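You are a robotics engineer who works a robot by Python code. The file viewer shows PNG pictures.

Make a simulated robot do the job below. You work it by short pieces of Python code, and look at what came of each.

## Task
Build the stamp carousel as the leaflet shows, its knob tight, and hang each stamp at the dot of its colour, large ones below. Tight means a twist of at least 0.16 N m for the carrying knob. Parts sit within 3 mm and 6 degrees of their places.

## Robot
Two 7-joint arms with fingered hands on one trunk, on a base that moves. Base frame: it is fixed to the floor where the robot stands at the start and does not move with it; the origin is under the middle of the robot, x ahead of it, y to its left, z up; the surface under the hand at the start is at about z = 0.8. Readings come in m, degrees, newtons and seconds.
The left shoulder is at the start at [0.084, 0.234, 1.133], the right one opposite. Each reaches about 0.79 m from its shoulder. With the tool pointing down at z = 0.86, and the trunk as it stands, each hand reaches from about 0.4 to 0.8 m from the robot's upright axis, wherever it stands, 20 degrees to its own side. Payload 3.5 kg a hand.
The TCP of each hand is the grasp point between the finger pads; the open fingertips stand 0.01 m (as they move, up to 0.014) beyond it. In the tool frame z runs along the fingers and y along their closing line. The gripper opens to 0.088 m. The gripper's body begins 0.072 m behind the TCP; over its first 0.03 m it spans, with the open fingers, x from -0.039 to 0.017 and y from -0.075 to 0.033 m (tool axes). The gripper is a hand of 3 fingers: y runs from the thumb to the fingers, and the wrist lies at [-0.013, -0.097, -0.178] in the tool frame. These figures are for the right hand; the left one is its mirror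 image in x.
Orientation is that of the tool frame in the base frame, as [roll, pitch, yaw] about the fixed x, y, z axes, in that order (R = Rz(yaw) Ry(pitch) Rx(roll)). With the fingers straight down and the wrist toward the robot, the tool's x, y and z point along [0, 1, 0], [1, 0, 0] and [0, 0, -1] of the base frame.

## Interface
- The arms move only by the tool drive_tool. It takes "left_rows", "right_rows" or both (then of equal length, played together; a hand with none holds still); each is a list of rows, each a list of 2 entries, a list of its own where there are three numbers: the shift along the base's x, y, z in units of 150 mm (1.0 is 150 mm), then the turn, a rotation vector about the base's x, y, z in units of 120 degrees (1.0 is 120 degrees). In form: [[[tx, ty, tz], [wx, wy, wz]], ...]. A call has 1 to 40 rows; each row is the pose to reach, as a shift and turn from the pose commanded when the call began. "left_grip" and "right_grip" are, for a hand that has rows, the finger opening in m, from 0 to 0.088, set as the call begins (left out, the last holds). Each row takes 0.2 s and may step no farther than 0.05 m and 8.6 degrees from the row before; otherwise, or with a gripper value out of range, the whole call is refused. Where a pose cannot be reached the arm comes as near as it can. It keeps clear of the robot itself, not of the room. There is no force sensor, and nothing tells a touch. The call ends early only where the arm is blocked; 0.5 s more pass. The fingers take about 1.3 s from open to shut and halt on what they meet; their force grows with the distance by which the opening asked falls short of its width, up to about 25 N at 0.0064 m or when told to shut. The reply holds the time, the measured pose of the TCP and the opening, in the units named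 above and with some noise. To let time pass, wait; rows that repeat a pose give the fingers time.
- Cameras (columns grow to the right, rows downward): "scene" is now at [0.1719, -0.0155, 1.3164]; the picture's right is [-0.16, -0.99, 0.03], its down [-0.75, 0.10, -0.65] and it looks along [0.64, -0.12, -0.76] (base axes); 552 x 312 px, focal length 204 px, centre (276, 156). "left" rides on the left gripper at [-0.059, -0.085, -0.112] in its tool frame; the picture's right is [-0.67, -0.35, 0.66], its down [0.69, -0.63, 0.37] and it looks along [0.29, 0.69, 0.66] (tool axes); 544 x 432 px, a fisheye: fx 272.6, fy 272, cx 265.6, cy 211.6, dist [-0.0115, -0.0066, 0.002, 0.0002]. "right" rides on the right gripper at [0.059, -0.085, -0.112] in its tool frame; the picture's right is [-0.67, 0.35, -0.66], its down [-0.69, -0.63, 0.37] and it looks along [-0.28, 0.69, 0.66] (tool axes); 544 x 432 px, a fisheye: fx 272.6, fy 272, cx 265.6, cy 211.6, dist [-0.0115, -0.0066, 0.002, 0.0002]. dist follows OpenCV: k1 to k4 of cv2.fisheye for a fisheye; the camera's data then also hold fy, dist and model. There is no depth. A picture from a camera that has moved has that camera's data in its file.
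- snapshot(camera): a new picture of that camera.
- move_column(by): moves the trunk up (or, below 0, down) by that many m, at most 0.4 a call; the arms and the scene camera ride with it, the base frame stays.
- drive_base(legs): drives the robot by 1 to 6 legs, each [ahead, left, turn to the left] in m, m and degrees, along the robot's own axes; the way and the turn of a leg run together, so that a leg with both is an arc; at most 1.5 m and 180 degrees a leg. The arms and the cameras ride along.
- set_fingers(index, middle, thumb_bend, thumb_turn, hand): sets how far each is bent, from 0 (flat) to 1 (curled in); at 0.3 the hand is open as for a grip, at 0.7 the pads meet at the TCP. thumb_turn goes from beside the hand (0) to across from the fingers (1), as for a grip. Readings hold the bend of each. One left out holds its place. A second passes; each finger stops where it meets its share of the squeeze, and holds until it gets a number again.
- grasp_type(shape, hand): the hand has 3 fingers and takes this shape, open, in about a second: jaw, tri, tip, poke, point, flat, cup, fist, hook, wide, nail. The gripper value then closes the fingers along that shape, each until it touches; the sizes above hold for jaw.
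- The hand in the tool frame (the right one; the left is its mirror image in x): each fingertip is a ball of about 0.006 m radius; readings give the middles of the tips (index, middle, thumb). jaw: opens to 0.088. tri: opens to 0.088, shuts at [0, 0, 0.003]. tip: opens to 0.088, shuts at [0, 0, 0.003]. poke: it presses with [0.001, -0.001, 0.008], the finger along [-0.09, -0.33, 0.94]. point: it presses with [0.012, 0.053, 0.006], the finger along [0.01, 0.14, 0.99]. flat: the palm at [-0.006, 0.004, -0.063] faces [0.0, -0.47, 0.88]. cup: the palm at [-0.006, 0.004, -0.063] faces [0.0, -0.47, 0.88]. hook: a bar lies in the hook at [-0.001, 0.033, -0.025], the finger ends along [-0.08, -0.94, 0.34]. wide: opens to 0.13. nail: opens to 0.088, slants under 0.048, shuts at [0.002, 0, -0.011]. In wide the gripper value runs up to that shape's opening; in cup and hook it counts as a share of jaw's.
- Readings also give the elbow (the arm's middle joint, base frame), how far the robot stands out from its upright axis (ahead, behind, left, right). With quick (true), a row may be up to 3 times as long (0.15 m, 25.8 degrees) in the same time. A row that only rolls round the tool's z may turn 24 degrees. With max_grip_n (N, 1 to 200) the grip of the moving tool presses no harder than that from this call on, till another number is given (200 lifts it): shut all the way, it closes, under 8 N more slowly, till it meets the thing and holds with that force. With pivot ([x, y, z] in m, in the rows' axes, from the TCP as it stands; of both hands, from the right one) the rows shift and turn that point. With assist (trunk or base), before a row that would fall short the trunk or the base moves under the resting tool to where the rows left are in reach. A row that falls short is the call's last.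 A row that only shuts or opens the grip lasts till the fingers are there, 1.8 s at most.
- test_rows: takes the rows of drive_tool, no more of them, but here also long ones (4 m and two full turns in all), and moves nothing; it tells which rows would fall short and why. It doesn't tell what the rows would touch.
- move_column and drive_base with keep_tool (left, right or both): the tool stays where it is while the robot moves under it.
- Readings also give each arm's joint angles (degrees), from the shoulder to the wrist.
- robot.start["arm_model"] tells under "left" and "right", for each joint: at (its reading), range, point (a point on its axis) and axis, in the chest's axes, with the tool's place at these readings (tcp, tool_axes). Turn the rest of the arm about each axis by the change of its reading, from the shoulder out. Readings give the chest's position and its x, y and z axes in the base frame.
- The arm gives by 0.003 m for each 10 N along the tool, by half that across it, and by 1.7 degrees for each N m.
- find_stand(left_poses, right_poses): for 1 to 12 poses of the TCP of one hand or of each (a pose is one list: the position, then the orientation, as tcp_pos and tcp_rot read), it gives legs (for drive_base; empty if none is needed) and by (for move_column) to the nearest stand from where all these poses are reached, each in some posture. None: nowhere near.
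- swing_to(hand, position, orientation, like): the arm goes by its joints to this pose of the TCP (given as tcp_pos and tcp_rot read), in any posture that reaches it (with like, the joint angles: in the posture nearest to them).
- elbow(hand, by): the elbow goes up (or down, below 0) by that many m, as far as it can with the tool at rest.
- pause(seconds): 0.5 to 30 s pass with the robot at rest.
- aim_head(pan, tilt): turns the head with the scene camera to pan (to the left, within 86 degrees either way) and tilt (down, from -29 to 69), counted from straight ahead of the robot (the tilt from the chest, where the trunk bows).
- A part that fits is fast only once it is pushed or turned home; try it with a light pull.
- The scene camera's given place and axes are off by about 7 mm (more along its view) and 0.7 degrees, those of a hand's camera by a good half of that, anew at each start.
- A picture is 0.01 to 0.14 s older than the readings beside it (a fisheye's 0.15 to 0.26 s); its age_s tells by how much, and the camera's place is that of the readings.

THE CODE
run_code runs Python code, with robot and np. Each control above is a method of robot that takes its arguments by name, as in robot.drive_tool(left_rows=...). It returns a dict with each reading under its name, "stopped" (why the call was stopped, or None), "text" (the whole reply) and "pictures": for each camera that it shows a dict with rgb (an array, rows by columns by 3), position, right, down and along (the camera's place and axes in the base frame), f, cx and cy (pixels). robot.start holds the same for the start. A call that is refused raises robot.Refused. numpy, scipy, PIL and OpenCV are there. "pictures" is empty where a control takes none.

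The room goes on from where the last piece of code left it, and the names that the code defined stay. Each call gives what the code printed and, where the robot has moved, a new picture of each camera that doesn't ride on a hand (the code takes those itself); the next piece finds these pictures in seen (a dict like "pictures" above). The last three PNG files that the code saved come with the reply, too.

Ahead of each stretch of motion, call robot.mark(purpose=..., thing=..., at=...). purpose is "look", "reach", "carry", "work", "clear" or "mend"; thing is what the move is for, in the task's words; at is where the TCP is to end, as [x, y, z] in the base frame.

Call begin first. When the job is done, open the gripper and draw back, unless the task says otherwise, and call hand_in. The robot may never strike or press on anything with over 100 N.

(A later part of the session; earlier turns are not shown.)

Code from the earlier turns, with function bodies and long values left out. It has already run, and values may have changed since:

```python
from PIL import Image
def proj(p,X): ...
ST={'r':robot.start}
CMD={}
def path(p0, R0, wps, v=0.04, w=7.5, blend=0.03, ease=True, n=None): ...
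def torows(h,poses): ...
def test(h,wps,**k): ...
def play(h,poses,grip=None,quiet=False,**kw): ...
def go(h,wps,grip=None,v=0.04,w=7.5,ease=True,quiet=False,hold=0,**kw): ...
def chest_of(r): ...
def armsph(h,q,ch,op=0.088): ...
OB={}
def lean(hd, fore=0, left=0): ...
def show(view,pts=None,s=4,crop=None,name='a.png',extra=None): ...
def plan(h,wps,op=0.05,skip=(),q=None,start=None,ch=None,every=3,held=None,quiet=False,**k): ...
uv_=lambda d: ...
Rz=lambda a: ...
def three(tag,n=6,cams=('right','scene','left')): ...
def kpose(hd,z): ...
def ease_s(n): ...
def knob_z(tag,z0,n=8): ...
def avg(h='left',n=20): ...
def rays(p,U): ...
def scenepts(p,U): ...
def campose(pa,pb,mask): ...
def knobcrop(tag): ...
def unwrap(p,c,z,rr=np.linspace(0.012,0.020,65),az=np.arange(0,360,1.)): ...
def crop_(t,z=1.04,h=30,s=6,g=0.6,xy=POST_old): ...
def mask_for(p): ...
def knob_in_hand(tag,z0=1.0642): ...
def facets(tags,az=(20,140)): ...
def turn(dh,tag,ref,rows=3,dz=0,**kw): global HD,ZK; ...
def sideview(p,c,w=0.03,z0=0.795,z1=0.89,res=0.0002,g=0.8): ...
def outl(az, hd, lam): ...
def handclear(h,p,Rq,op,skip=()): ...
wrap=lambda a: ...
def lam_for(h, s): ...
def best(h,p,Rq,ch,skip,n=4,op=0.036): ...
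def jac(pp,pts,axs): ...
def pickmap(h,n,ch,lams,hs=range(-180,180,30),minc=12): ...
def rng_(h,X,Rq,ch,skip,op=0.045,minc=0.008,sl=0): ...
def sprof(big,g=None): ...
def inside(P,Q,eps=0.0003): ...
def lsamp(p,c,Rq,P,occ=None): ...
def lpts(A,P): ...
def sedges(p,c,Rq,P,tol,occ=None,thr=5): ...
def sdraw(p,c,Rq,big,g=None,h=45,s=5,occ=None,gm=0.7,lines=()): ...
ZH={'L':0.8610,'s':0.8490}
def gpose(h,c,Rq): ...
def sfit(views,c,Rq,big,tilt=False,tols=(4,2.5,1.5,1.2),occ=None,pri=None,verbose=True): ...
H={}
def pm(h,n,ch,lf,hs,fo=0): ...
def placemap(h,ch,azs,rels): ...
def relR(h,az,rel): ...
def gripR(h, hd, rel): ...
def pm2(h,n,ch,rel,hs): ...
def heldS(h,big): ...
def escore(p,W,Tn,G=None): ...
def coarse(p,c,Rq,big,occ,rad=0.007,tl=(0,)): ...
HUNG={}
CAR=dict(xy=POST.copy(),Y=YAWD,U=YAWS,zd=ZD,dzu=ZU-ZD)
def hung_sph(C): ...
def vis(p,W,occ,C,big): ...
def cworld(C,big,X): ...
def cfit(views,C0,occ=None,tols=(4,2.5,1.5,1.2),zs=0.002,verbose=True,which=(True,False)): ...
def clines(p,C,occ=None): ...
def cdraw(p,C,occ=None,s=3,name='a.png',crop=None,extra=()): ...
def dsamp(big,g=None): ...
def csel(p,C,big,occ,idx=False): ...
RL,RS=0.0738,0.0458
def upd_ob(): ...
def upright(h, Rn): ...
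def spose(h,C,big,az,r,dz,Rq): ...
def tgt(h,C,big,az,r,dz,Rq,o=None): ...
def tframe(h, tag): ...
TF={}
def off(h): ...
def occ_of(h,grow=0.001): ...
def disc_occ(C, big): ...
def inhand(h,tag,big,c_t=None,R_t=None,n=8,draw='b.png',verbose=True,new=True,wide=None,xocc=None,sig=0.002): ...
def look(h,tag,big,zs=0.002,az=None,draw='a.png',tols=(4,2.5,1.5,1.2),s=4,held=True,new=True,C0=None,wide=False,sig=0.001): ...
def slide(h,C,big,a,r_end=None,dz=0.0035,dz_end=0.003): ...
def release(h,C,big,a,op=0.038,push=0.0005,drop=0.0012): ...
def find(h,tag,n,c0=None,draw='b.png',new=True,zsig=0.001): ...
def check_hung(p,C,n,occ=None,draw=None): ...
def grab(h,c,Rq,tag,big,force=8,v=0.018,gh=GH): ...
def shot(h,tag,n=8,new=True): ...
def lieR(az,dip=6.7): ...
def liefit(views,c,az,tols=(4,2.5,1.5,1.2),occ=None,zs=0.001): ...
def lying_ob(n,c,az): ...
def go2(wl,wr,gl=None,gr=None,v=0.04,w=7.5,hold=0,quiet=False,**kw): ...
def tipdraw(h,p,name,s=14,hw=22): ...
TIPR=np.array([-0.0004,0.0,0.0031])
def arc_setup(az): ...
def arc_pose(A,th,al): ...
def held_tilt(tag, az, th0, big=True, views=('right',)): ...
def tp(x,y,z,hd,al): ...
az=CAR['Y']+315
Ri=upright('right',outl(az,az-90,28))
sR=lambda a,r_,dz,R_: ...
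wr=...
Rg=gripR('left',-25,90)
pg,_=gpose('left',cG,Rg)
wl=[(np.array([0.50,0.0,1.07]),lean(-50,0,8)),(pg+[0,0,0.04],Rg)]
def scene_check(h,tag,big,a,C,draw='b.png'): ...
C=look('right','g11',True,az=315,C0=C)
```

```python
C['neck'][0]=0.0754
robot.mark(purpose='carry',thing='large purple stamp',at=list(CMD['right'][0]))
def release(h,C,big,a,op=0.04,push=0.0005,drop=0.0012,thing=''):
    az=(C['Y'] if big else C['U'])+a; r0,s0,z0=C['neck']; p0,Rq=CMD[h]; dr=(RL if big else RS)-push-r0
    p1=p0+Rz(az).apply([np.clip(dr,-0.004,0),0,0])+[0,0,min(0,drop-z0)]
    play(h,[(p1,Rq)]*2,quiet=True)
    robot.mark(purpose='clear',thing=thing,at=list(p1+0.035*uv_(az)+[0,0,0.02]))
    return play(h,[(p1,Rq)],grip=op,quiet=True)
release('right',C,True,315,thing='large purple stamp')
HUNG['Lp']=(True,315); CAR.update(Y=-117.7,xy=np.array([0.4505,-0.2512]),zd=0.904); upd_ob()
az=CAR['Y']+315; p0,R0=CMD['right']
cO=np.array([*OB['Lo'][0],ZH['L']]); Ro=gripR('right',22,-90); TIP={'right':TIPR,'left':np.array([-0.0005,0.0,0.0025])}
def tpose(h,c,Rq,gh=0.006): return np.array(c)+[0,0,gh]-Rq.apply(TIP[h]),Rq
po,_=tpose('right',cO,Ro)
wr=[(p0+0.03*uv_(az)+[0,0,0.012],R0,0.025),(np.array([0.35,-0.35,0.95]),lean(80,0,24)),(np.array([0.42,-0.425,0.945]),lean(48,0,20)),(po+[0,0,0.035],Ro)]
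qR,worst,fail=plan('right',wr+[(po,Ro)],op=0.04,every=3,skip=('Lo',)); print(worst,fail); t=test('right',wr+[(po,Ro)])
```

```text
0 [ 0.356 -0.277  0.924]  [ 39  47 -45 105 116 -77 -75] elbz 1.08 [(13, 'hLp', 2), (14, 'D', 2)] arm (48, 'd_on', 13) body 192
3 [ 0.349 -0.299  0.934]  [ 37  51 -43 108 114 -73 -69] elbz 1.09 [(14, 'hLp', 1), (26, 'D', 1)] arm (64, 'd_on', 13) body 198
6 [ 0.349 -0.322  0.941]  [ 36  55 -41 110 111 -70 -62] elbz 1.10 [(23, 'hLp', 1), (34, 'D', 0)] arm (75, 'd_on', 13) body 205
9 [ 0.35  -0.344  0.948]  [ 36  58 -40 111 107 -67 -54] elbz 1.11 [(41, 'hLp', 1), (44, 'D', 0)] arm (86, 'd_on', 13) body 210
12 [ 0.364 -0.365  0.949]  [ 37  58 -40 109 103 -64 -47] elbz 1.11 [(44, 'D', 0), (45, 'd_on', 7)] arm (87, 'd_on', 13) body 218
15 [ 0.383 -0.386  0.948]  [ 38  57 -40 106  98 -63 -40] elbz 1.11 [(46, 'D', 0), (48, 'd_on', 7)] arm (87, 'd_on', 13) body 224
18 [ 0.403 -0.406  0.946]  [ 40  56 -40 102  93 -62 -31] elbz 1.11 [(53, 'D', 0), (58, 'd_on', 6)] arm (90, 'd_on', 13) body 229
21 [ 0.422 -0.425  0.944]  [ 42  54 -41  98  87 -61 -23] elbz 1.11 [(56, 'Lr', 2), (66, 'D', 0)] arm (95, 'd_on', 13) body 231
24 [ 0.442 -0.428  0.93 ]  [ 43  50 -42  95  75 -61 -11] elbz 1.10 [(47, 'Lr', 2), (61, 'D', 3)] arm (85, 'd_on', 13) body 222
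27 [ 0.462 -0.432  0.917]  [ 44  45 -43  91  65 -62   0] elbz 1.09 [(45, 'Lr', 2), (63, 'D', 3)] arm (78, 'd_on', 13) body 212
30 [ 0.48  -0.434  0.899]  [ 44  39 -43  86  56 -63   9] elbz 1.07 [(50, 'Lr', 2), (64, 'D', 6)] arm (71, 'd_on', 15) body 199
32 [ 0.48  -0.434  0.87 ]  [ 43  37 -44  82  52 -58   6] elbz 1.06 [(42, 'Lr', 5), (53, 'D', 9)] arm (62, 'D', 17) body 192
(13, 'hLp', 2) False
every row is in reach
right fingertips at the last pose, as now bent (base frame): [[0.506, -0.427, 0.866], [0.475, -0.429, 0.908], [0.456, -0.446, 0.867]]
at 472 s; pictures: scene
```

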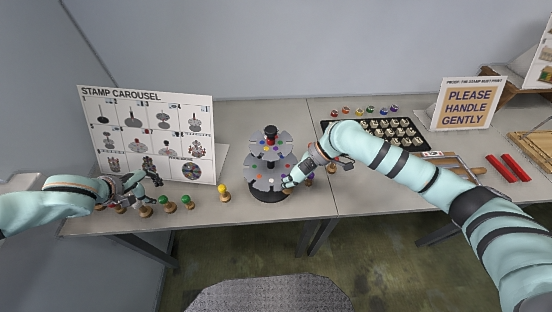

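```python
robot.mark(purpose='reach',thing='large orange stamp',at=list(po))
r=go('right',wr,v=0.035,hold=1)
robot.mark(purpose='reach',thing='large green stamp',at=list(pg))
r=robot.grasp_type(shape='tip',hand='left'); ST['r']=r; print(r['left_fingertips'])
def survey(tag,draw='a.png',s=9):
    ps=three(tag,16,('scene',))[0]; oc=[]
    for h in ('left','right'):
        oc.append(armsph(h,np.array(ST['r'][h+'_joint angles']),chest_of(ST['r']),ST['r'][h+'_opening']))
    oc=np.vstack(oc); Cs=cfit([ps],CAR,oc,tols=(3,2,1.5,1.2))
    hs=hung_sph(Cs)
    for n in HUNG:
        big,a=HUNG[n]; c=np.array([*Cs['xy'],Cs['zd']+(0 if big else Cs['dzu'])+0.006])+(RL if big else RS)*uv_((Cs['Y'] if big else Cs['U'])+a)
        if vis(ps,c[None],oc,Cs,big)[0]:
            try: check_hung(ps,Cs,n,np.vstack([oc,hs[np.hypot(*(hs[:,:2]-c[:2]).T)>0.02]]+([disc_occ(Cs,False)] if big else [])))
            except Exception as e: print('  hung',n,'not seen')
    u=proj(ps,np.array([*Cs['xy'],0.95])).astype(int); show(ps,{},s,(u[0]-52,u[1]-48,u[0]+52,u[1]+48),draw); return Cs
Cs_=survey('s1')
cG=find('left','Lg0','Lg'); cO=find('right','Lo0','Lo',draw='c.png')
```

```text
right t 475.4 [0.4816, -0.4358, 0.9039] [-179.9, 21.9, 112.1] open 0.0391 J [44.8, 40.6, -43.5, 87.3, 56.4, -63.1, 10.1] elb [0.0878, -0.4819, 1.077]
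  err mm [ 1.7 -1.3 -0.8] deg 0.15
[[-0.0002, 0.0494, 0.0019], [0.008, -0.0038, -0.0367], [-0.0002, -0.0501, 0.0013]]
  carousel [ 0.4504 -0.2512] zd 0.9044 Y -117.3 U -119.2 inl (564, 595) [284, 300] med 0.20
  hung Lp r 73.2 side 0.6 dz -0.0
  stamp [0.5227 0.0775 0.8601] tilt [-0. -0.] n 157 inl 142 med 0.18
  off [-2.4 -0.5  1.3]
  stamp [ 0.4825 -0.4352  0.8604] tilt [-0.  0.] n 184 inl 181 med 0.12
  off [-0.5  1.   1.4]
at 476 s; pictures: scene, a.png, b.png, c.png
```

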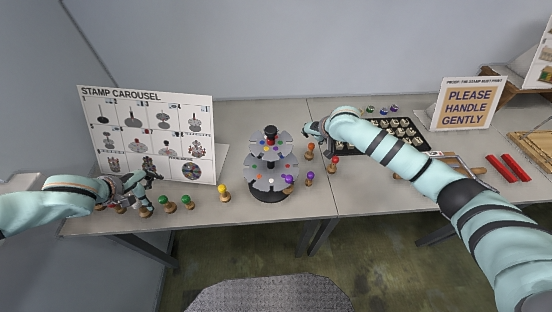

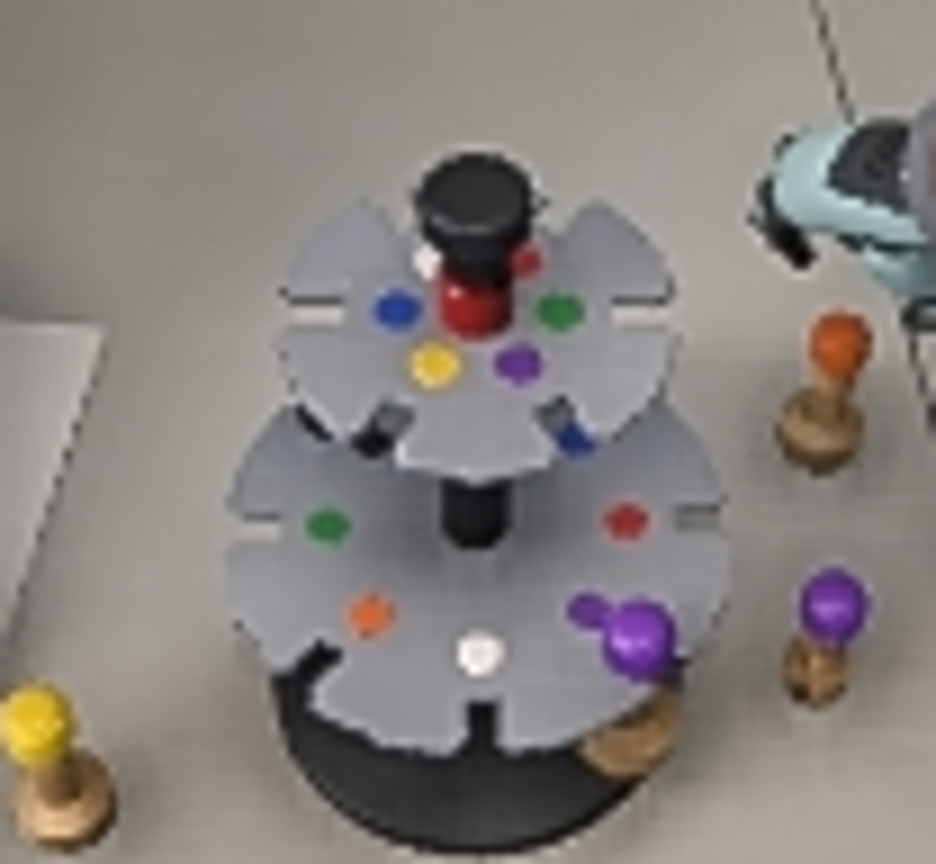

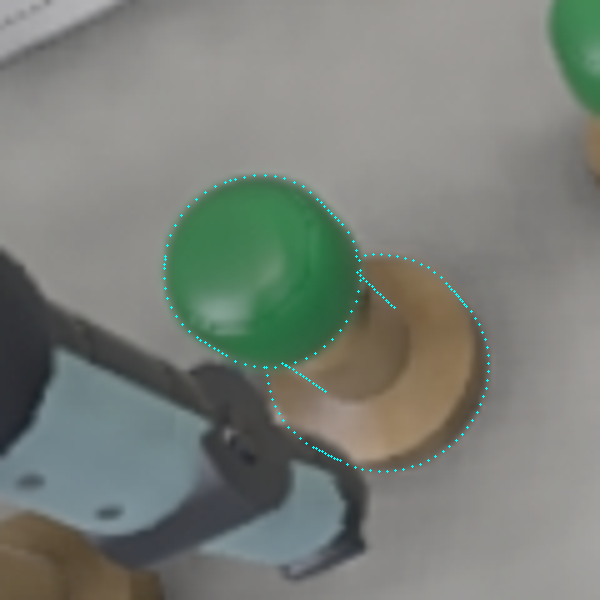

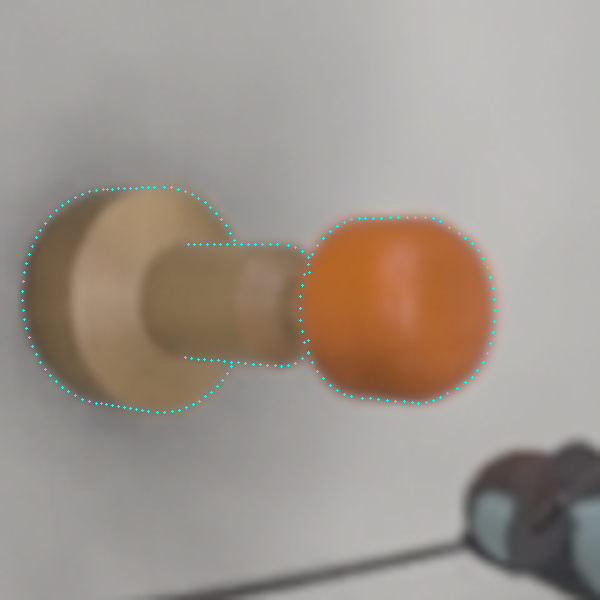

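```python
TIP={'right':np.array([-0.0007,-0.001,0.003]),'left':np.array([0.0002,-0.001,0.002])}; GRIP=TIP; GH=0.006
def pinch(h,c,Rq,tag,big,force=2.5,v=0.018,op=0.036,draw='b.png'):
    p=np.array(c)+[0,0,GH]-Rq.apply(TIP[h])+off(h)
    go(h,[(p,Rq)],v=v,w=5,quiet=True,grip=op)
    r=play(h,[CMD[h]],grip=0.0,max_grip_n=force,quiet=True)
    H[h]=inhand(h,tag,big,draw=draw); ct,Rt_,c,Rq_,_=H[h]; pt,Rt=TF[h]
    tp_=Rt.inv().apply(pt+Rt.apply(r[h+'_fingertips'])-(c+GH*Rq_.apply([0,0,1])))[[0,2]]; print('  tips from the grip centre (tool axes)',np.round(tp_*1000,1).tolist())
r=play('left',[CMD['left']],grip=0.04,quiet=True) if False else None
pinch('left',cG,Rg,'Lg1',True)
```

```text
held: tilt [ 0.4 -0.3] grip centre in tool [-0.5 -0.4  0.3] tips (r,z) [[16.8, 3.1], [19.1, 44.8], [17.3, 4.5]] 0.0237
  tips from the grip centre (tool axes) [[0.3, 16.8, 3.0], [0.7, -17.3, 1.3]]
at 479 s; pictures: scene, b.png
```

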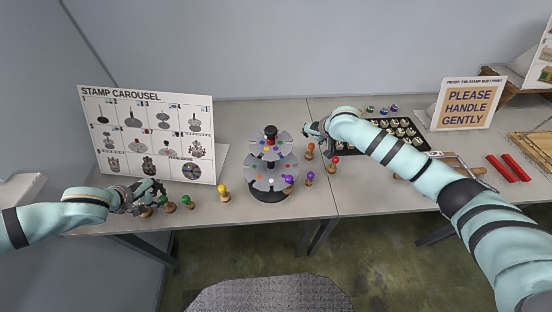

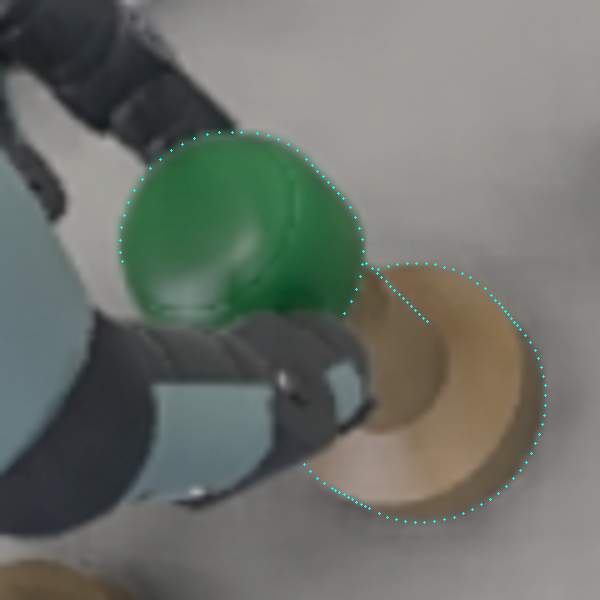

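```python
CAR.update(Y=-117.4,U=-119.4); upd_ob(); OB.pop('Lg')
def approach(h,big,a,Rn,via,r_desc=None,C=None,every=3,skip=(),run=True,minc=5,other=None,go_other=None,vv=0.035,tag=None,thing=''):
    C=C or CAR; az=(C['Y'] if big else C['U'])+a; Ri=upright(h,Rn); r_desc=r_desc or (0.118 if big else 0.086); rm=0.101 if big else 0.073
    sP=lambda a_,r_,dz: spose(h,C,big,a_,r_,dz,Ri)
    wps=list(via)+[sP(az,r_desc,0.03)+(0.03,),sP(az,r_desc-0.006,0.008)+(0.018,),sP(az,rm,0.0042)+(0.014,)]
    q,worst,fail=plan(h,wps,op=0.02,every=every,held=heldS(h,big),skip=skip,quiet=every>50)
    own='D' if big else 'd_on'; q2,w2,f2=plan(h,[sP(az,RL if big else RS,0.004)],op=0.04,q=q,start=wps[-1][:2],skip=(own,)+tuple(skip),quiet=True)
    t=robot.test_rows(**{h+'_rows':torows(h,path(*CMD[h],wps+[sP(az,RL if big else RS,0.004)],v=0.04)[::-1][::1][::-1][:40])}); ok='every row' in t['text']
    print('worst',worst,'in slot',w2,np.round(q2),fail or f2,t['text'][:160].split('\n')[0])
    return wps,Ri,(ok and not fail and not f2 and worst[0]>=minc and w2[0]>=minc)
az=CAR['Y']+180; p0,R0=CMD['left']
via=[(p0+[0,0,0.02],R0,0.02),(p0+[-0.003,-0.012,0.075],R0),(np.array([0.507,-0.11,0.955]),R0)]
wl,Ri,ok=approach('left',True,180,relR('left',az,90),via,every=2,minc=0)
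```

```text
0 [0.521 0.077 0.889]  [ 29  82 -58 121  42 -41  88] elbz 1.19 [(13, 'table', 32), (30, 'sg', 32)] arm (34, 'wall', 24) body 187
2 [0.52  0.07  0.918]  [ 33  85 -58 124  47 -44  88] elbz 1.21 [(23, 'sg', 32), (33, 'wall', 24)] arm (33, 'wall', 24) body 183
4 [0.518 0.062 0.945]  [ 36  87 -57 127  52 -47  89] elbz 1.22 [(20, 'sg', 32), (32, 'wall', 24)] arm (32, 'wall', 24) body 179
6 [0.516 0.032 0.946]  [ 39  81 -57 127  54 -54  92] elbz 1.20 [(5, 'sg', 32), (41, 'wall', 24)] arm (41, 'wall', 24) body 177
8 [0.514 0.002 0.948]  [ 42  76 -58 126  55 -61  95] elbz 1.19 [(7, 'sg', 32), (53, 'wall', 24)] arm (53, 'wall', 24) body 179
10 [ 0.512 -0.027  0.95 ]  [ 45  70 -59 125  56 -66  98] elbz 1.17 [(25, 'sg', 32), (40, 'Ly', 32)] arm (69, 'wall', 24) body 177
12 [ 0.51  -0.057  0.952]  [ 48  65 -60 123  57 -71 101] elbz 1.16 [(18, 'Ly', 32), (51, 'leaf', 32)] arm (87, 'wall', 24) body 172
14 [ 0.509 -0.087  0.954]  [ 51  59 -61 120  57 -75 103] elbz 1.15 [(7, 'Ly', 32), (43, 'leaf', 32)] arm (108, 'wall', 24) body 170
16 [ 0.506 -0.122  0.95 ]  [ 54  53 -62 115  57 -78 104] elbz 1.14 [(14, 'Ly', 32), (33, 'D', 32)] arm (85, 'd_on', 17) body 170
18 [ 0.503 -0.151  0.921]  [ 53  46 -64 109  53 -75 102] elbz 1.11 [(16, 'D', 34), (34, 'Ly', 32)] arm (49, 'd_on', 17) body 170
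19 [ 0.498 -0.161  0.914]  [ 53  44 -65 108  51 -76 102] elbz 1.11 [(3, 'D', 34), (26, 'base', 32)] arm (39, 'd_on', 17) body 165
worst (3, 'D', 34) in slot (11, 'hLk', 0) [ 55.  39. -65. 106.  51. -79. 105.] False every row is in reach
at 479 s; pictures: scene
```

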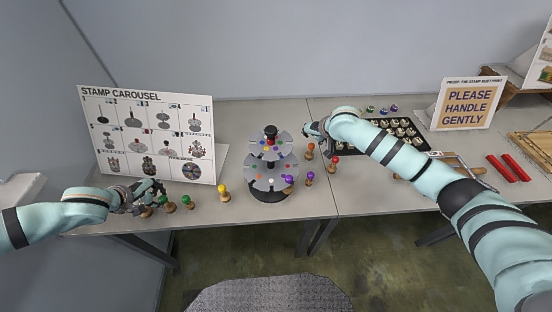

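```python
via=[(p0+[0,0,0.02],R0,0.02),(p0+[0.002,-0.015,0.088],R0),(np.array([0.51,-0.115,0.962]),R0)]
wl,Ri,ok=approach('left',True,180,relR('left',az,90),via,every=99,minc=2)
if ok:
    robot.mark(purpose='carry',thing='large green stamp',at=list(spose('left',CAR,True,az,RL,0.003,Ri)[0]))
    r=go('left',wl,v=0.032,hold=2); C=look('left','Lg2',True,az=180,wide=True)
```

```text
worst (3, 'D', 34) in slot (11, 'hLk', 0) [ 55.  39. -66. 106.  51. -79. 105.] False every row is in reach
left t 482.3 [0.4981, -0.1627, 0.9152] [179.7, 13.9, 62.5] open 0.0217 J [53.7, 44.6, -65.5, 108.4, 51.1, -75.2, 103.2] elb [0.4378, 0.2205, 1.113]
  err mm [ 0.6 -1.5  0.8] deg 0.04
  carousel [ 0.4517 -0.2511] zd 0.9028 Y -117.4 U -119.2 inl (355, 381) [264, 106] med 0.22
  held: tilt [-1.1  0.7] grip centre in tool [-0.1 -0.5  0.2] tips (r,z) [[16.9, 2.7], [18.5, 46.9], [17.5, 3.7]] 0.0217
  neck: r 100.1 side -1.4 mm, head over disc 2.9 mm off [-1.7  1.6  2.5]
at 482 s; pictures: scene, a.png
```

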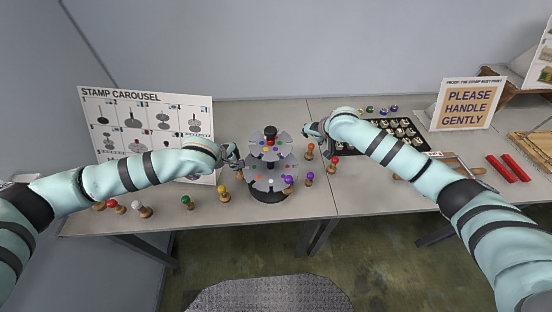

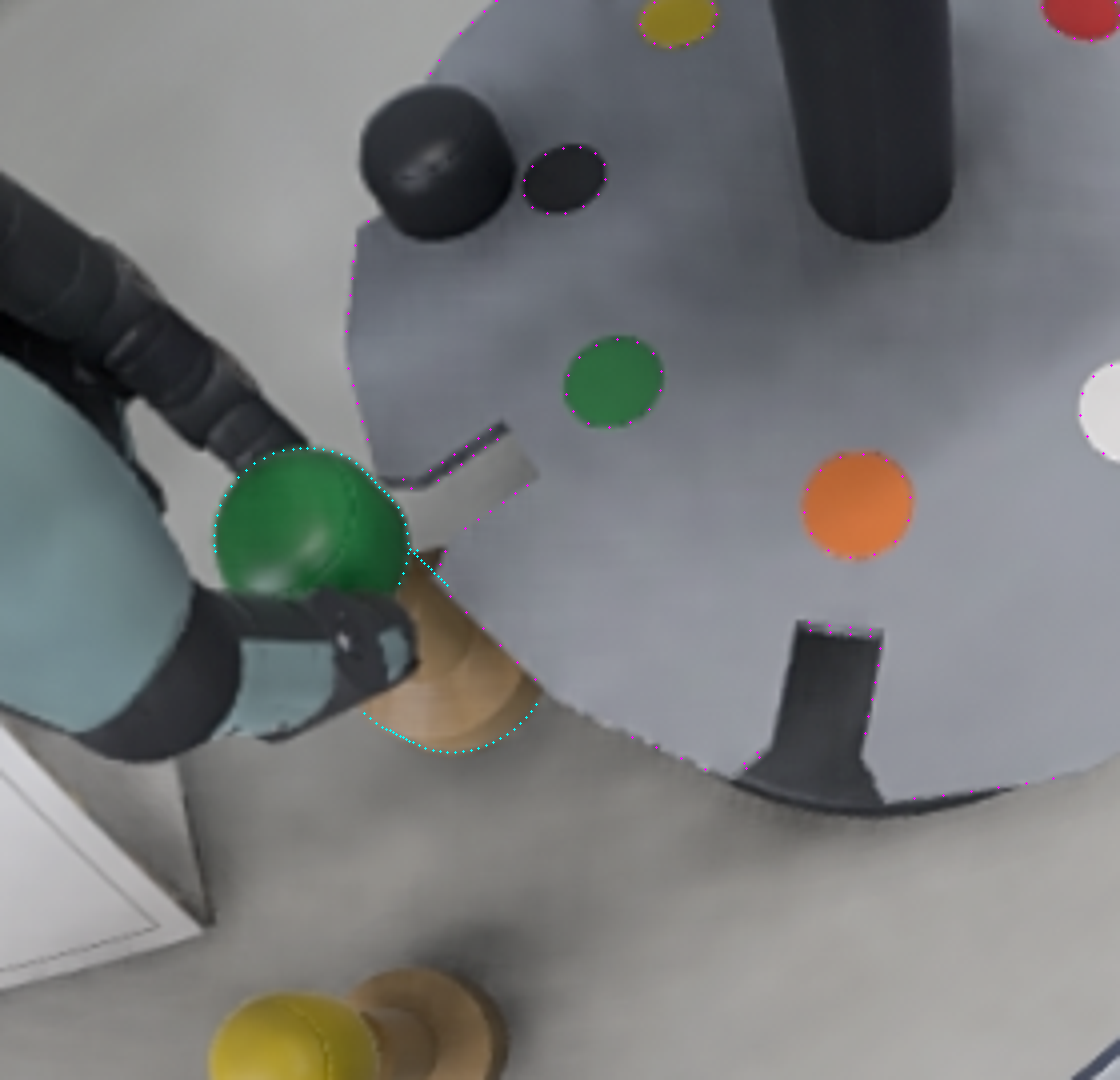

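```python
r=slide('left',C,True,180,r_end=RL-0.0003,dz=0.0046,dz_end=0.004)
C=look('left','Lg3',True,az=180,C0=C)
```

```text
carousel [ 0.4519 -0.2507] zd 0.9029 Y -117.3 U -119.0 inl (372, 422) [255, 156] med 0.26
  held: tilt [-0.5  1.1] grip centre in tool [ 0.1 -0.5  0.4] tips (r,z) [[16.9, 3.1], [18.0, 47.3], [17.5, 3.7]] 0.0217
  neck: r 74.1 side -0.1 mm, head over disc 3.2 mm off [-2.3  0.7  2.9]
at 484 s; pictures: scene, a.png
```

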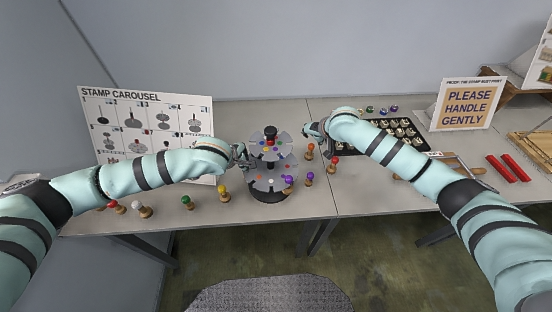

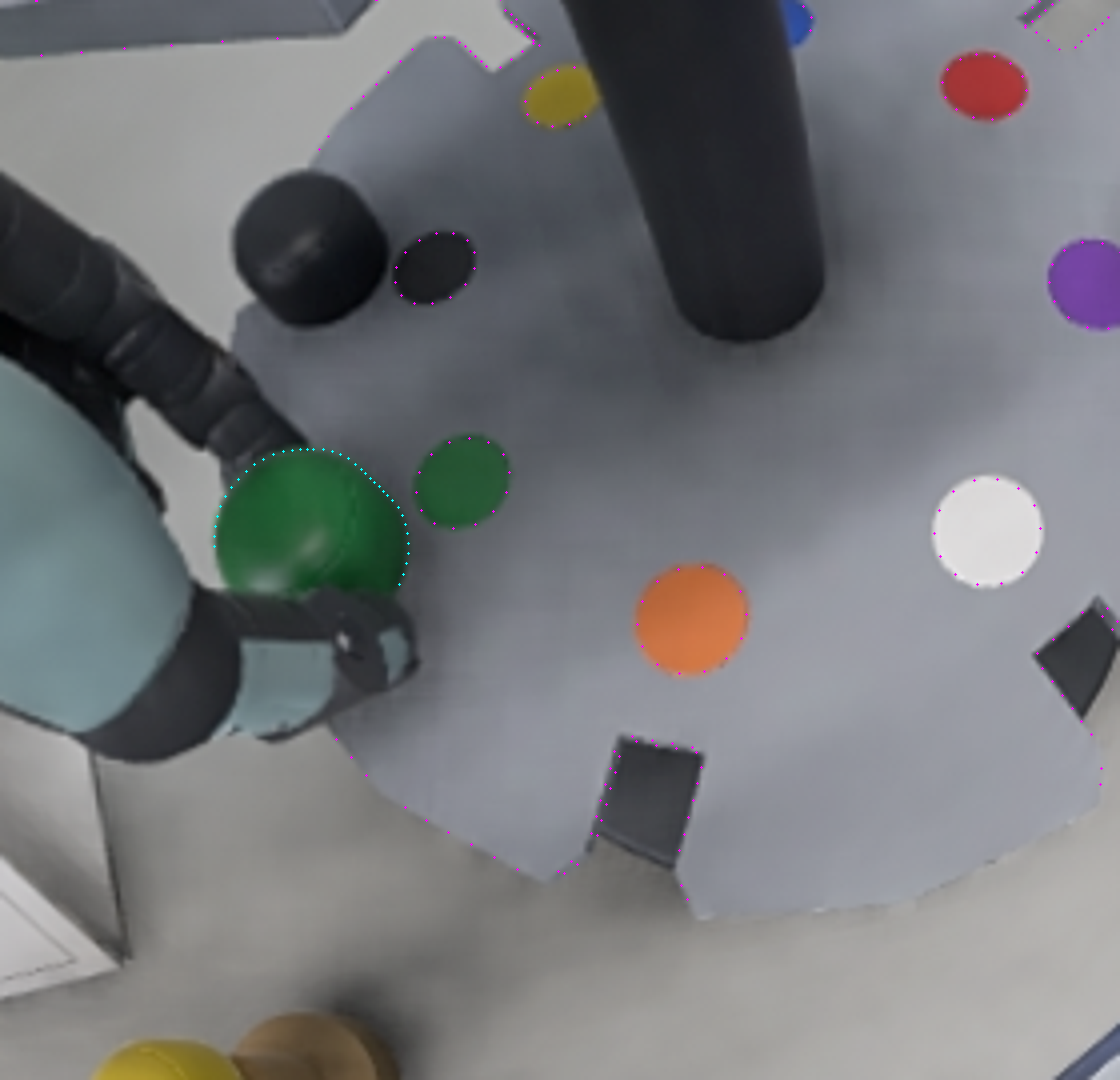

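```python
release('left',C,True,180,drop=0.0023,thing='large green stamp')
HUNG['Lg']=(True,180); upd_ob()
az=CAR['Y']+180; p0,R0=CMD['left']
cW=np.array([*OB['Lw'][0],ZH['L']]); Rw=gripR('left',-35,-90); pw,_=tpose('left',cW,Rw)
wl=[(p0+0.032*uv_(az)+[0,0,0.012],R0,0.025),(np.array([0.515,-0.05,0.935]),lean(-30,0,2)),(pw+[0,0,0.036],Rw)]
qL,worst,fail=plan('left',wl+[(pw,Rw)],op=0.04,every=3,skip=('Lw',)); print(worst,fail); t=test('left',wl+[(pw,Rw)])
```

```text
0 [ 0.494 -0.165  0.923]  [ 54  44 -65 109  52 -77 104] elbz 1.11 [(11, 'hLg', 0), (12, 'D', 0)] arm (42, 'd_on', 17) body 165
3 [ 0.504 -0.119  0.93 ]  [ 54  51 -65 114  55 -78 101] elbz 1.13 [(41, 'Ly', 2), (43, 'leaf', 4)] arm (73, 'd_on', 17) body 168
6 [ 0.511 -0.076  0.933]  [ 53  58 -65 118  56 -79  98] elbz 1.15 [(46, 'Ly', 2), (48, 'leaf', 1)] arm (104, 'd_on', 17) body 169
9 [ 0.518 -0.033  0.932]  [ 51  64 -66 122  55 -79  95] elbz 1.17 [(61, 'sg', 2), (64, 'leaf', 0)] arm (93, 'wall', 24) body 169
12 [0.524 0.01  0.926]  [ 49  70 -67 124  52 -77  92] elbz 1.18 [(50, 'sg', 2), (75, 'wall', 24)] arm (75, 'wall', 24) body 169
15 [0.531 0.053 0.919]  [ 46  75 -68 126  48 -75  89] elbz 1.19 [(54, 'sg', 2), (60, 'wall', 24)] arm (60, 'wall', 24) body 170
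18 [0.537 0.096 0.913]  [ 43  80 -69 127  43 -73  86] elbz 1.20 [(47, 'wall', 24), (74, 'sg', 0)] arm (47, 'wall', 24) body 171
21 [0.544 0.139 0.906]  [ 40  85 -71 127  37 -69  84] elbz 1.22 [(38, 'wall', 24), (74, 'sr', 1)] arm (38, 'wall', 24) body 180
24 [0.545 0.146 0.869]  [ 37  81 -72 122  30 -67  85] elbz 1.19 [(42, 'wall', 24), (56, 'sr', 1)] arm (42, 'wall', 24) body 184
(11, 'hLg', 0) False
every row is in reach
left fingertips at the last pose, as now bent (base frame): [[0.567, 0.133, 0.866], [0.54, 0.142, 0.909], [0.525, 0.163, 0.866]]
at 486 s; pictures: scene
```

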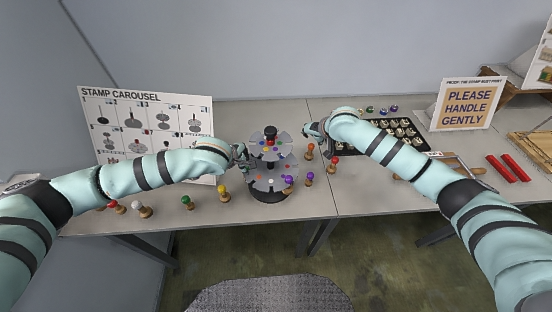

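```python
robot.mark(purpose='reach',thing='large white stamp',at=list(pw))
r=go('left',wl,v=0.035)
Cs_=survey('s2'); CAR.update(Y=Cs_['Y']); upd_ob()
robot.mark(purpose='reach',thing='large orange stamp',at=list(po))
cO=find('right','Lo0','Lo',draw=None); pinch('right',cO,Ro,'Lo1',True); OB.pop('Lo')
az=CAR['Y']+225; p0,R0=CMD['right']; Rn=relR('right',az,-90)
via=[(p0+[0,0,0.02],R0,0.02),(p0+[-0.02,0.005,0.09],R0),(np.array([0.365,-0.375,0.965]),R0),(np.array([0.315,-0.27,0.965]),R0),(np.array([0.345,-0.165,0.96]),Rn),(np.array([0.40,-0.133,0.955]),Rn)]
wr,Ri,ok=approach('right',True,225,Rn,via,every=3,minc=2)
```

```text
left t 488.8 [0.5457, 0.1475, 0.9045] [-179.9, -21.8, 55.0] open 0.0388 J [39.3, 86.5, -69.8, 127.6, 36.7, -68.8, 83.1] elb [0.3701, 0.4004, 1.2179]
  err mm [ 0.8  1.3 -0.3] deg 0.22
  carousel [ 0.4503 -0.2511] zd 0.9046 Y -117.1 U -119.0 inl (544, 565) [258, 296] med 0.19
  hung Lp r 73.4 side 0.6 dz -0.0
  hung Lg r 74.4 side 0.6 dz -0.0
  stamp [ 0.4815 -0.434   0.861 ] tilt [0. 0.] n 185 inl 181 med 0.13
  off [ 0.3 -0.8  0.4]
  held: tilt [1.2 0.3] grip centre in tool [-1.   0.1  1.5] tips (r,z) [[15.9, 3.8], [11.9, 48.3], [18.4, 3.8]] 0.0199
  tips from the grip centre (tool axes) [[1.3, 15.8, 2.2], [1.2, -18.4, 1.5]]
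0 [ 0.482 -0.433  0.89 ]  [ 44  39 -44  84  54 -60   9] elbz 1.07 [(13, 'table', 32), (57, 'Lr', 5)] arm (68, 'd_on', 15) body 197
3 [ 0.47  -0.43   0.932]  [ 45  43 -42  93  59 -68  13] elbz 1.09 [(54, 'Lr', 32), (55, 'table', 32)] arm (72, 'd_on', 13) body 206
6 [ 0.449 -0.421  0.961]  [ 45  47 -41 101  62 -74  19] elbz 1.10 [(45, 'Lr', 32), (56, 'd_on', 9)] arm (74, 'd_on', 13) body 206
9 [ 0.41  -0.4    0.963]  [ 40  50 -41 112  60 -78  26] elbz 1.09 [(29, 'sp', 32), (41, 'd_on', 9)] arm (68, 'd_on', 13) body 189
12 [ 0.371 -0.379  0.965]  [ 36  52 -40 122  59 -83  33] elbz 1.09 [(21, 'sp', 32), (40, 'd_on', 9)] arm (74, 'd_on', 13) body 162
15 [ 0.349 -0.342  0.965]  [ 35  50 -43 129  56 -90  41] elbz 1.08 [(29, 'D', 32), (30, 'd_on', 6)] arm (71, 'd_on', 13) body 126
18 [ 0.33  -0.302  0.965]  [  34   46  -46  135   55 -100   50] elbz 1.06 [(24, 'D', 32), (28, 'hLp', 32)] arm (74, 'd_on', 13) body 89
21 [ 0.317 -0.262  0.965]  [  35   39  -51  138   53 -111   58] elbz 1.04 [(26, 'D', 32), (34, 'hLp', 32)] arm (82, 'd_on', 13) body 58
24 [ 0.329 -0.219  0.963]  [  37   29  -55  134   52 -120   65] elbz 1.02 [(17, 'D', 32), (33, 'd_on', 7)] arm (77, 'd_on', 13) body 49
27 [ 0.342 -0.177  0.961]  [  38   19  -58  129   51 -128   70] elbz 1.01 [(23, 'D', 32), (48, 'd_on', 7)] arm (84, 'd_on', 13) body 42
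30 [ 0.372 -0.149  0.958]  [  42   14  -59  120   49 -125   70] elbz 1.01 [(20, 'D', 32), (54, 'd_on', 7)] arm (79, 'd_on', 13) body 56
33 [ 0.414 -0.138  0.939]  [  47   12  -62  109   44 -113   67] elbz 1.03 [(16, 'D', 32), (41, 'Ly', 32)] arm (60, 'd_on', 13) body 75
35 [ 0.419 -0.154  0.915]  [  47   15  -64  107   41 -105   65] elbz 1.03 [(3, 'D', 34), (26, 'base', 32)] arm (42, 'd_on', 13) body 81
worst (3, 'D', 34) in slot (10, 'hLg', 1) [  48.   19.  -63.  107.   41. -101.   62.] False every row is in reach
at 491 s; pictures: scene, a.png, b.png
```

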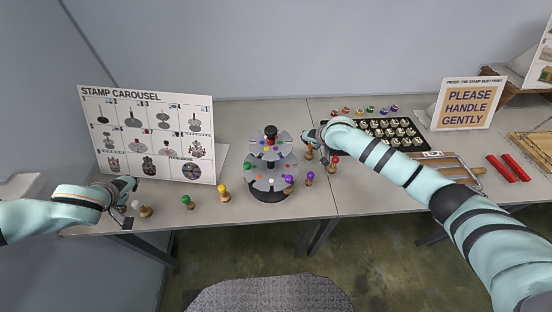

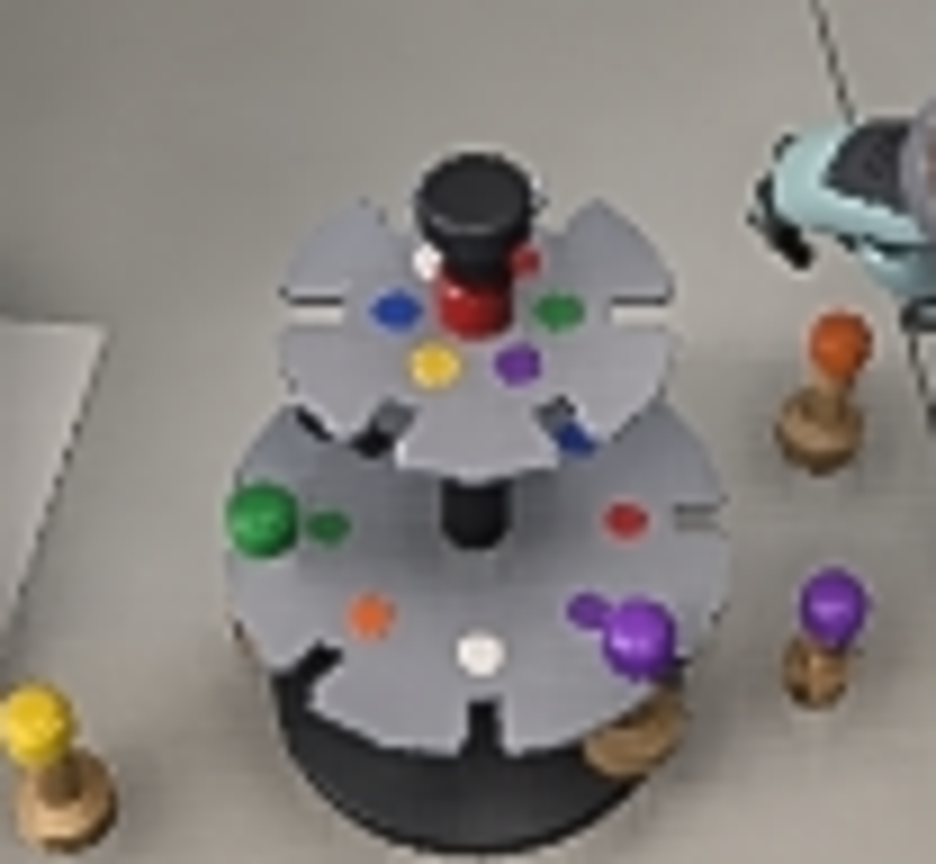

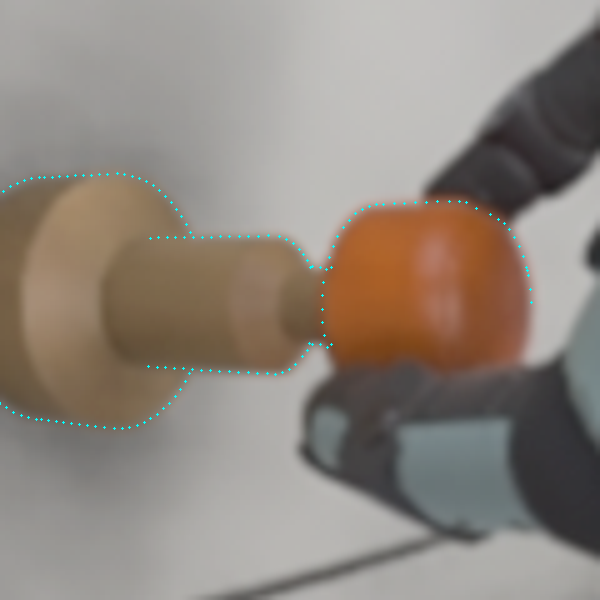

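```python
via=[(p0+[0,0,0.02],R0,0.02),(p0+[-0.02,0.005,0.09],R0),(np.array([0.37,-0.372,0.968]),Rz(12)*R0),(np.array([0.322,-0.27,0.972]),Rz(22)*R0),(np.array([0.348,-0.168,0.968]),Rz(14)*Rn),(np.array([0.40,-0.135,0.96]),Rz(3)*Rn)]
wr,Ri,ok=approach('right',True,225,Rn,via,every=6,minc=2)
if ok:
    robot.mark(purpose='carry',thing='large orange stamp',at=list(spose('right',CAR,True,az,RL,0.003,Ri)[0]))
    r=go('right',wr,v=0.032,hold=2); C=look('right','Lo2',True,az=225,wide=True); C['U']=CAR['U']; d,Cs_=scene_check('right','Lo2',True,225,C)
```

```text
0 [ 0.482 -0.433  0.89 ]  [ 44  39 -44  84  54 -61   9] elbz 1.07 [(13, 'table', 32), (58, 'Lr', 5)] arm (68, 'd_on', 15) body 197
6 [ 0.448 -0.419  0.961]  [ 45  47 -41 101  63 -73  17] elbz 1.10 [(45, 'Lr', 32), (55, 'd_on', 9)] arm (74, 'd_on', 13) body 207
12 [ 0.371 -0.373  0.968]  [ 36  56 -40 121  65 -73  17] elbz 1.10 [(24, 'sp', 32), (38, 'd_on', 6)] arm (78, 'd_on', 13) body 168
18 [ 0.332 -0.292  0.971]  [ 36  52 -45 133  62 -81  24] elbz 1.08 [(18, 'D', 32), (21, 'hLp', 32)] arm (79, 'd_on', 13) body 98
24 [ 0.338 -0.207  0.97 ]  [  40   34  -54  134   55 -103   46] elbz 1.04 [(13, 'D', 32), (40, 'd_on', 7)] arm (78, 'd_on', 13) body 63
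30 [ 0.39  -0.142  0.962]  [  45   14  -59  117   50 -118   63] elbz 1.02 [(16, 'D', 32), (58, 'd_on', 4)] arm (75, 'd_on', 13) body 67
34 [ 0.419 -0.154  0.915]  [  46   15  -63  107   40 -106   63] elbz 1.02 [(3, 'D', 34), (26, 'base', 32)] arm (42, 'd_on', 13) body 78
worst (3, 'D', 34) in slot (10, 'hLg', 1) [  47.   18.  -61.  107.   41. -101.   61.] False every row is in reach
right t 495.4 [0.4198, -0.1526, 0.9138] [179.0, 21.9, 107.6] open 0.0182 J [45.8, 14.5, -62.6, 107.4, 40.2, -106.1, 63.7] elb [0.1504, -0.3664, 1.0247]
  err mm [ 1.   1.1 -1.4] deg 0.28
  carousel [ 0.45   -0.2479] zd 0.9064 Y -117.4 U -119.4 inl (181, 197) [186] med 0.22
  held: tilt [-0.6 -0.4] grip centre in tool [-0.7 -0.6  0.9] tips (r,z) [[16.1, 3.1], [11.6, 49.2], [17.7, 3.6]] 0.0182
  neck: r 98.4 side 0.4 mm, head over disc 1.9 mm off [-1.1 -0.5  0.4]
  carousel [ 0.4489 -0.2503] zd 0.9063 Y -116.7 U -118.9 inl (380, 414) [107, 296] med 0.20
  scene: neck r 95.5 side 0.3
at 495 s; pictures: scene, a.png, b.png
```

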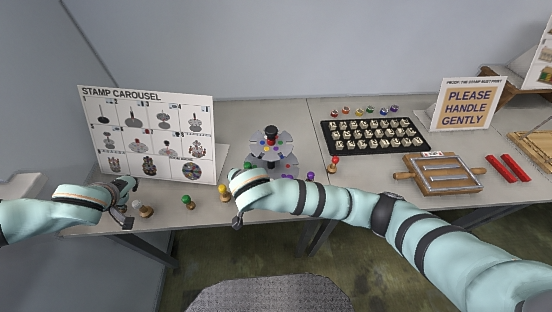

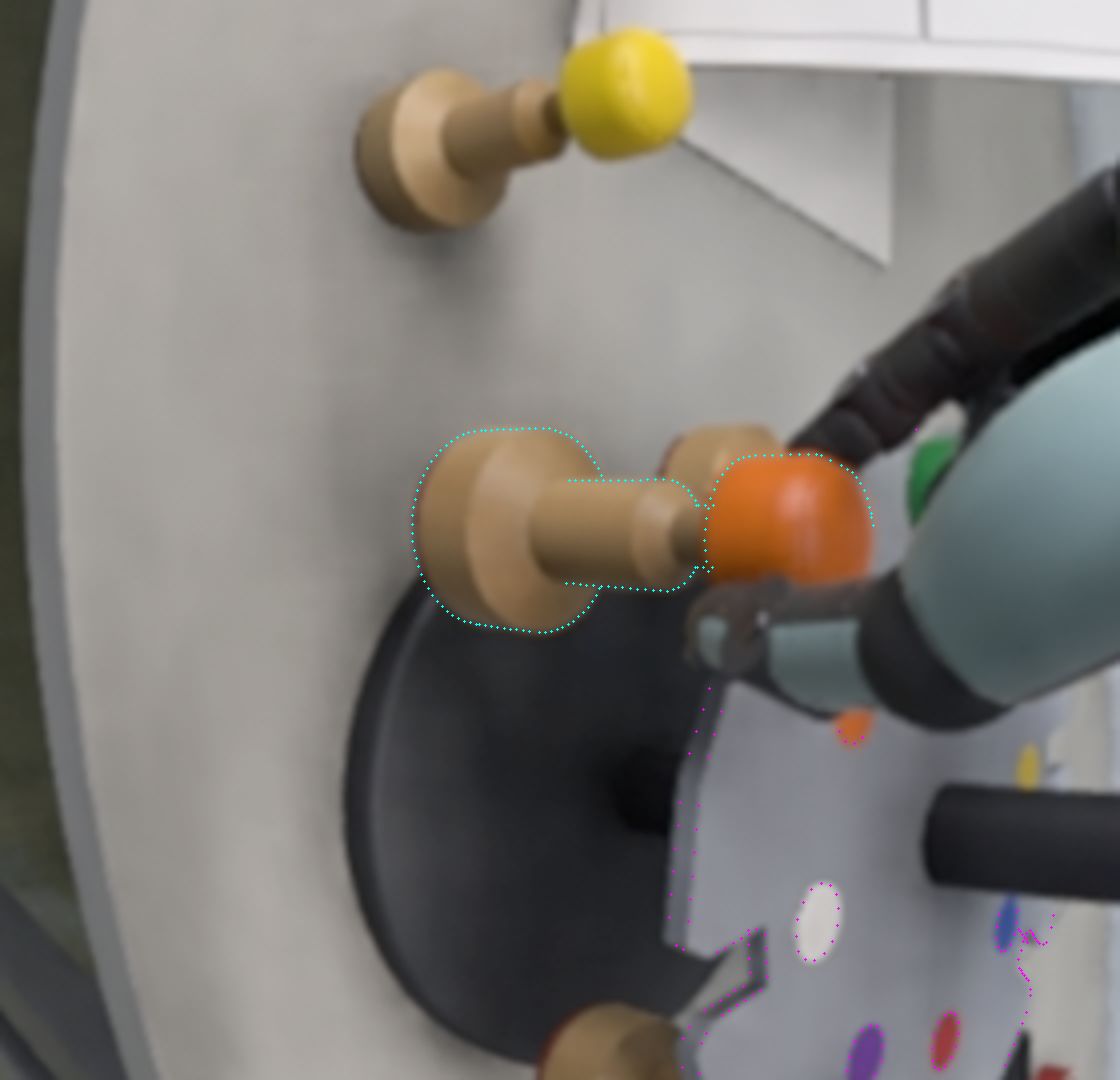

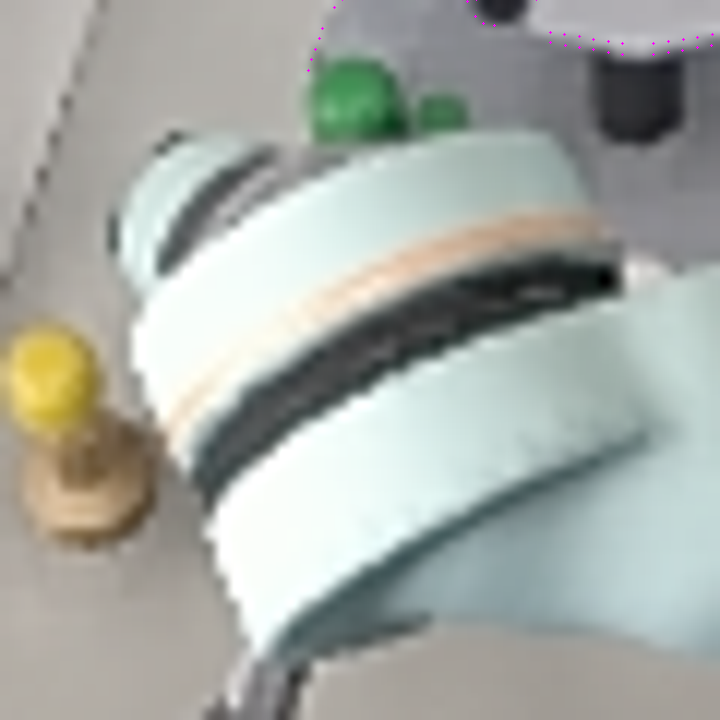

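```python
r=slide('right',C,True,225,dz=0.0043,dz_end=0.004)
C=look('right','Lo3',True,az=225,C0=C); C['U']=CAR['U']
```

```text
carousel [ 0.4494 -0.2489] zd 0.9055 Y -116.7 U -119.4 inl (197, 234) [223] med 0.21
  held: tilt [-1.4  0.6] grip centre in tool [-0.4 -0.7  0.4] tips (r,z) [[16.1, 2.6], [10.2, 49.1], [17.7, 3.4]] 0.0182
  neck: r 74.7 side -0.4 mm, head over disc 5.2 mm off [0.2 0.  0.4]
at 497 s; pictures: scene, a.png
```

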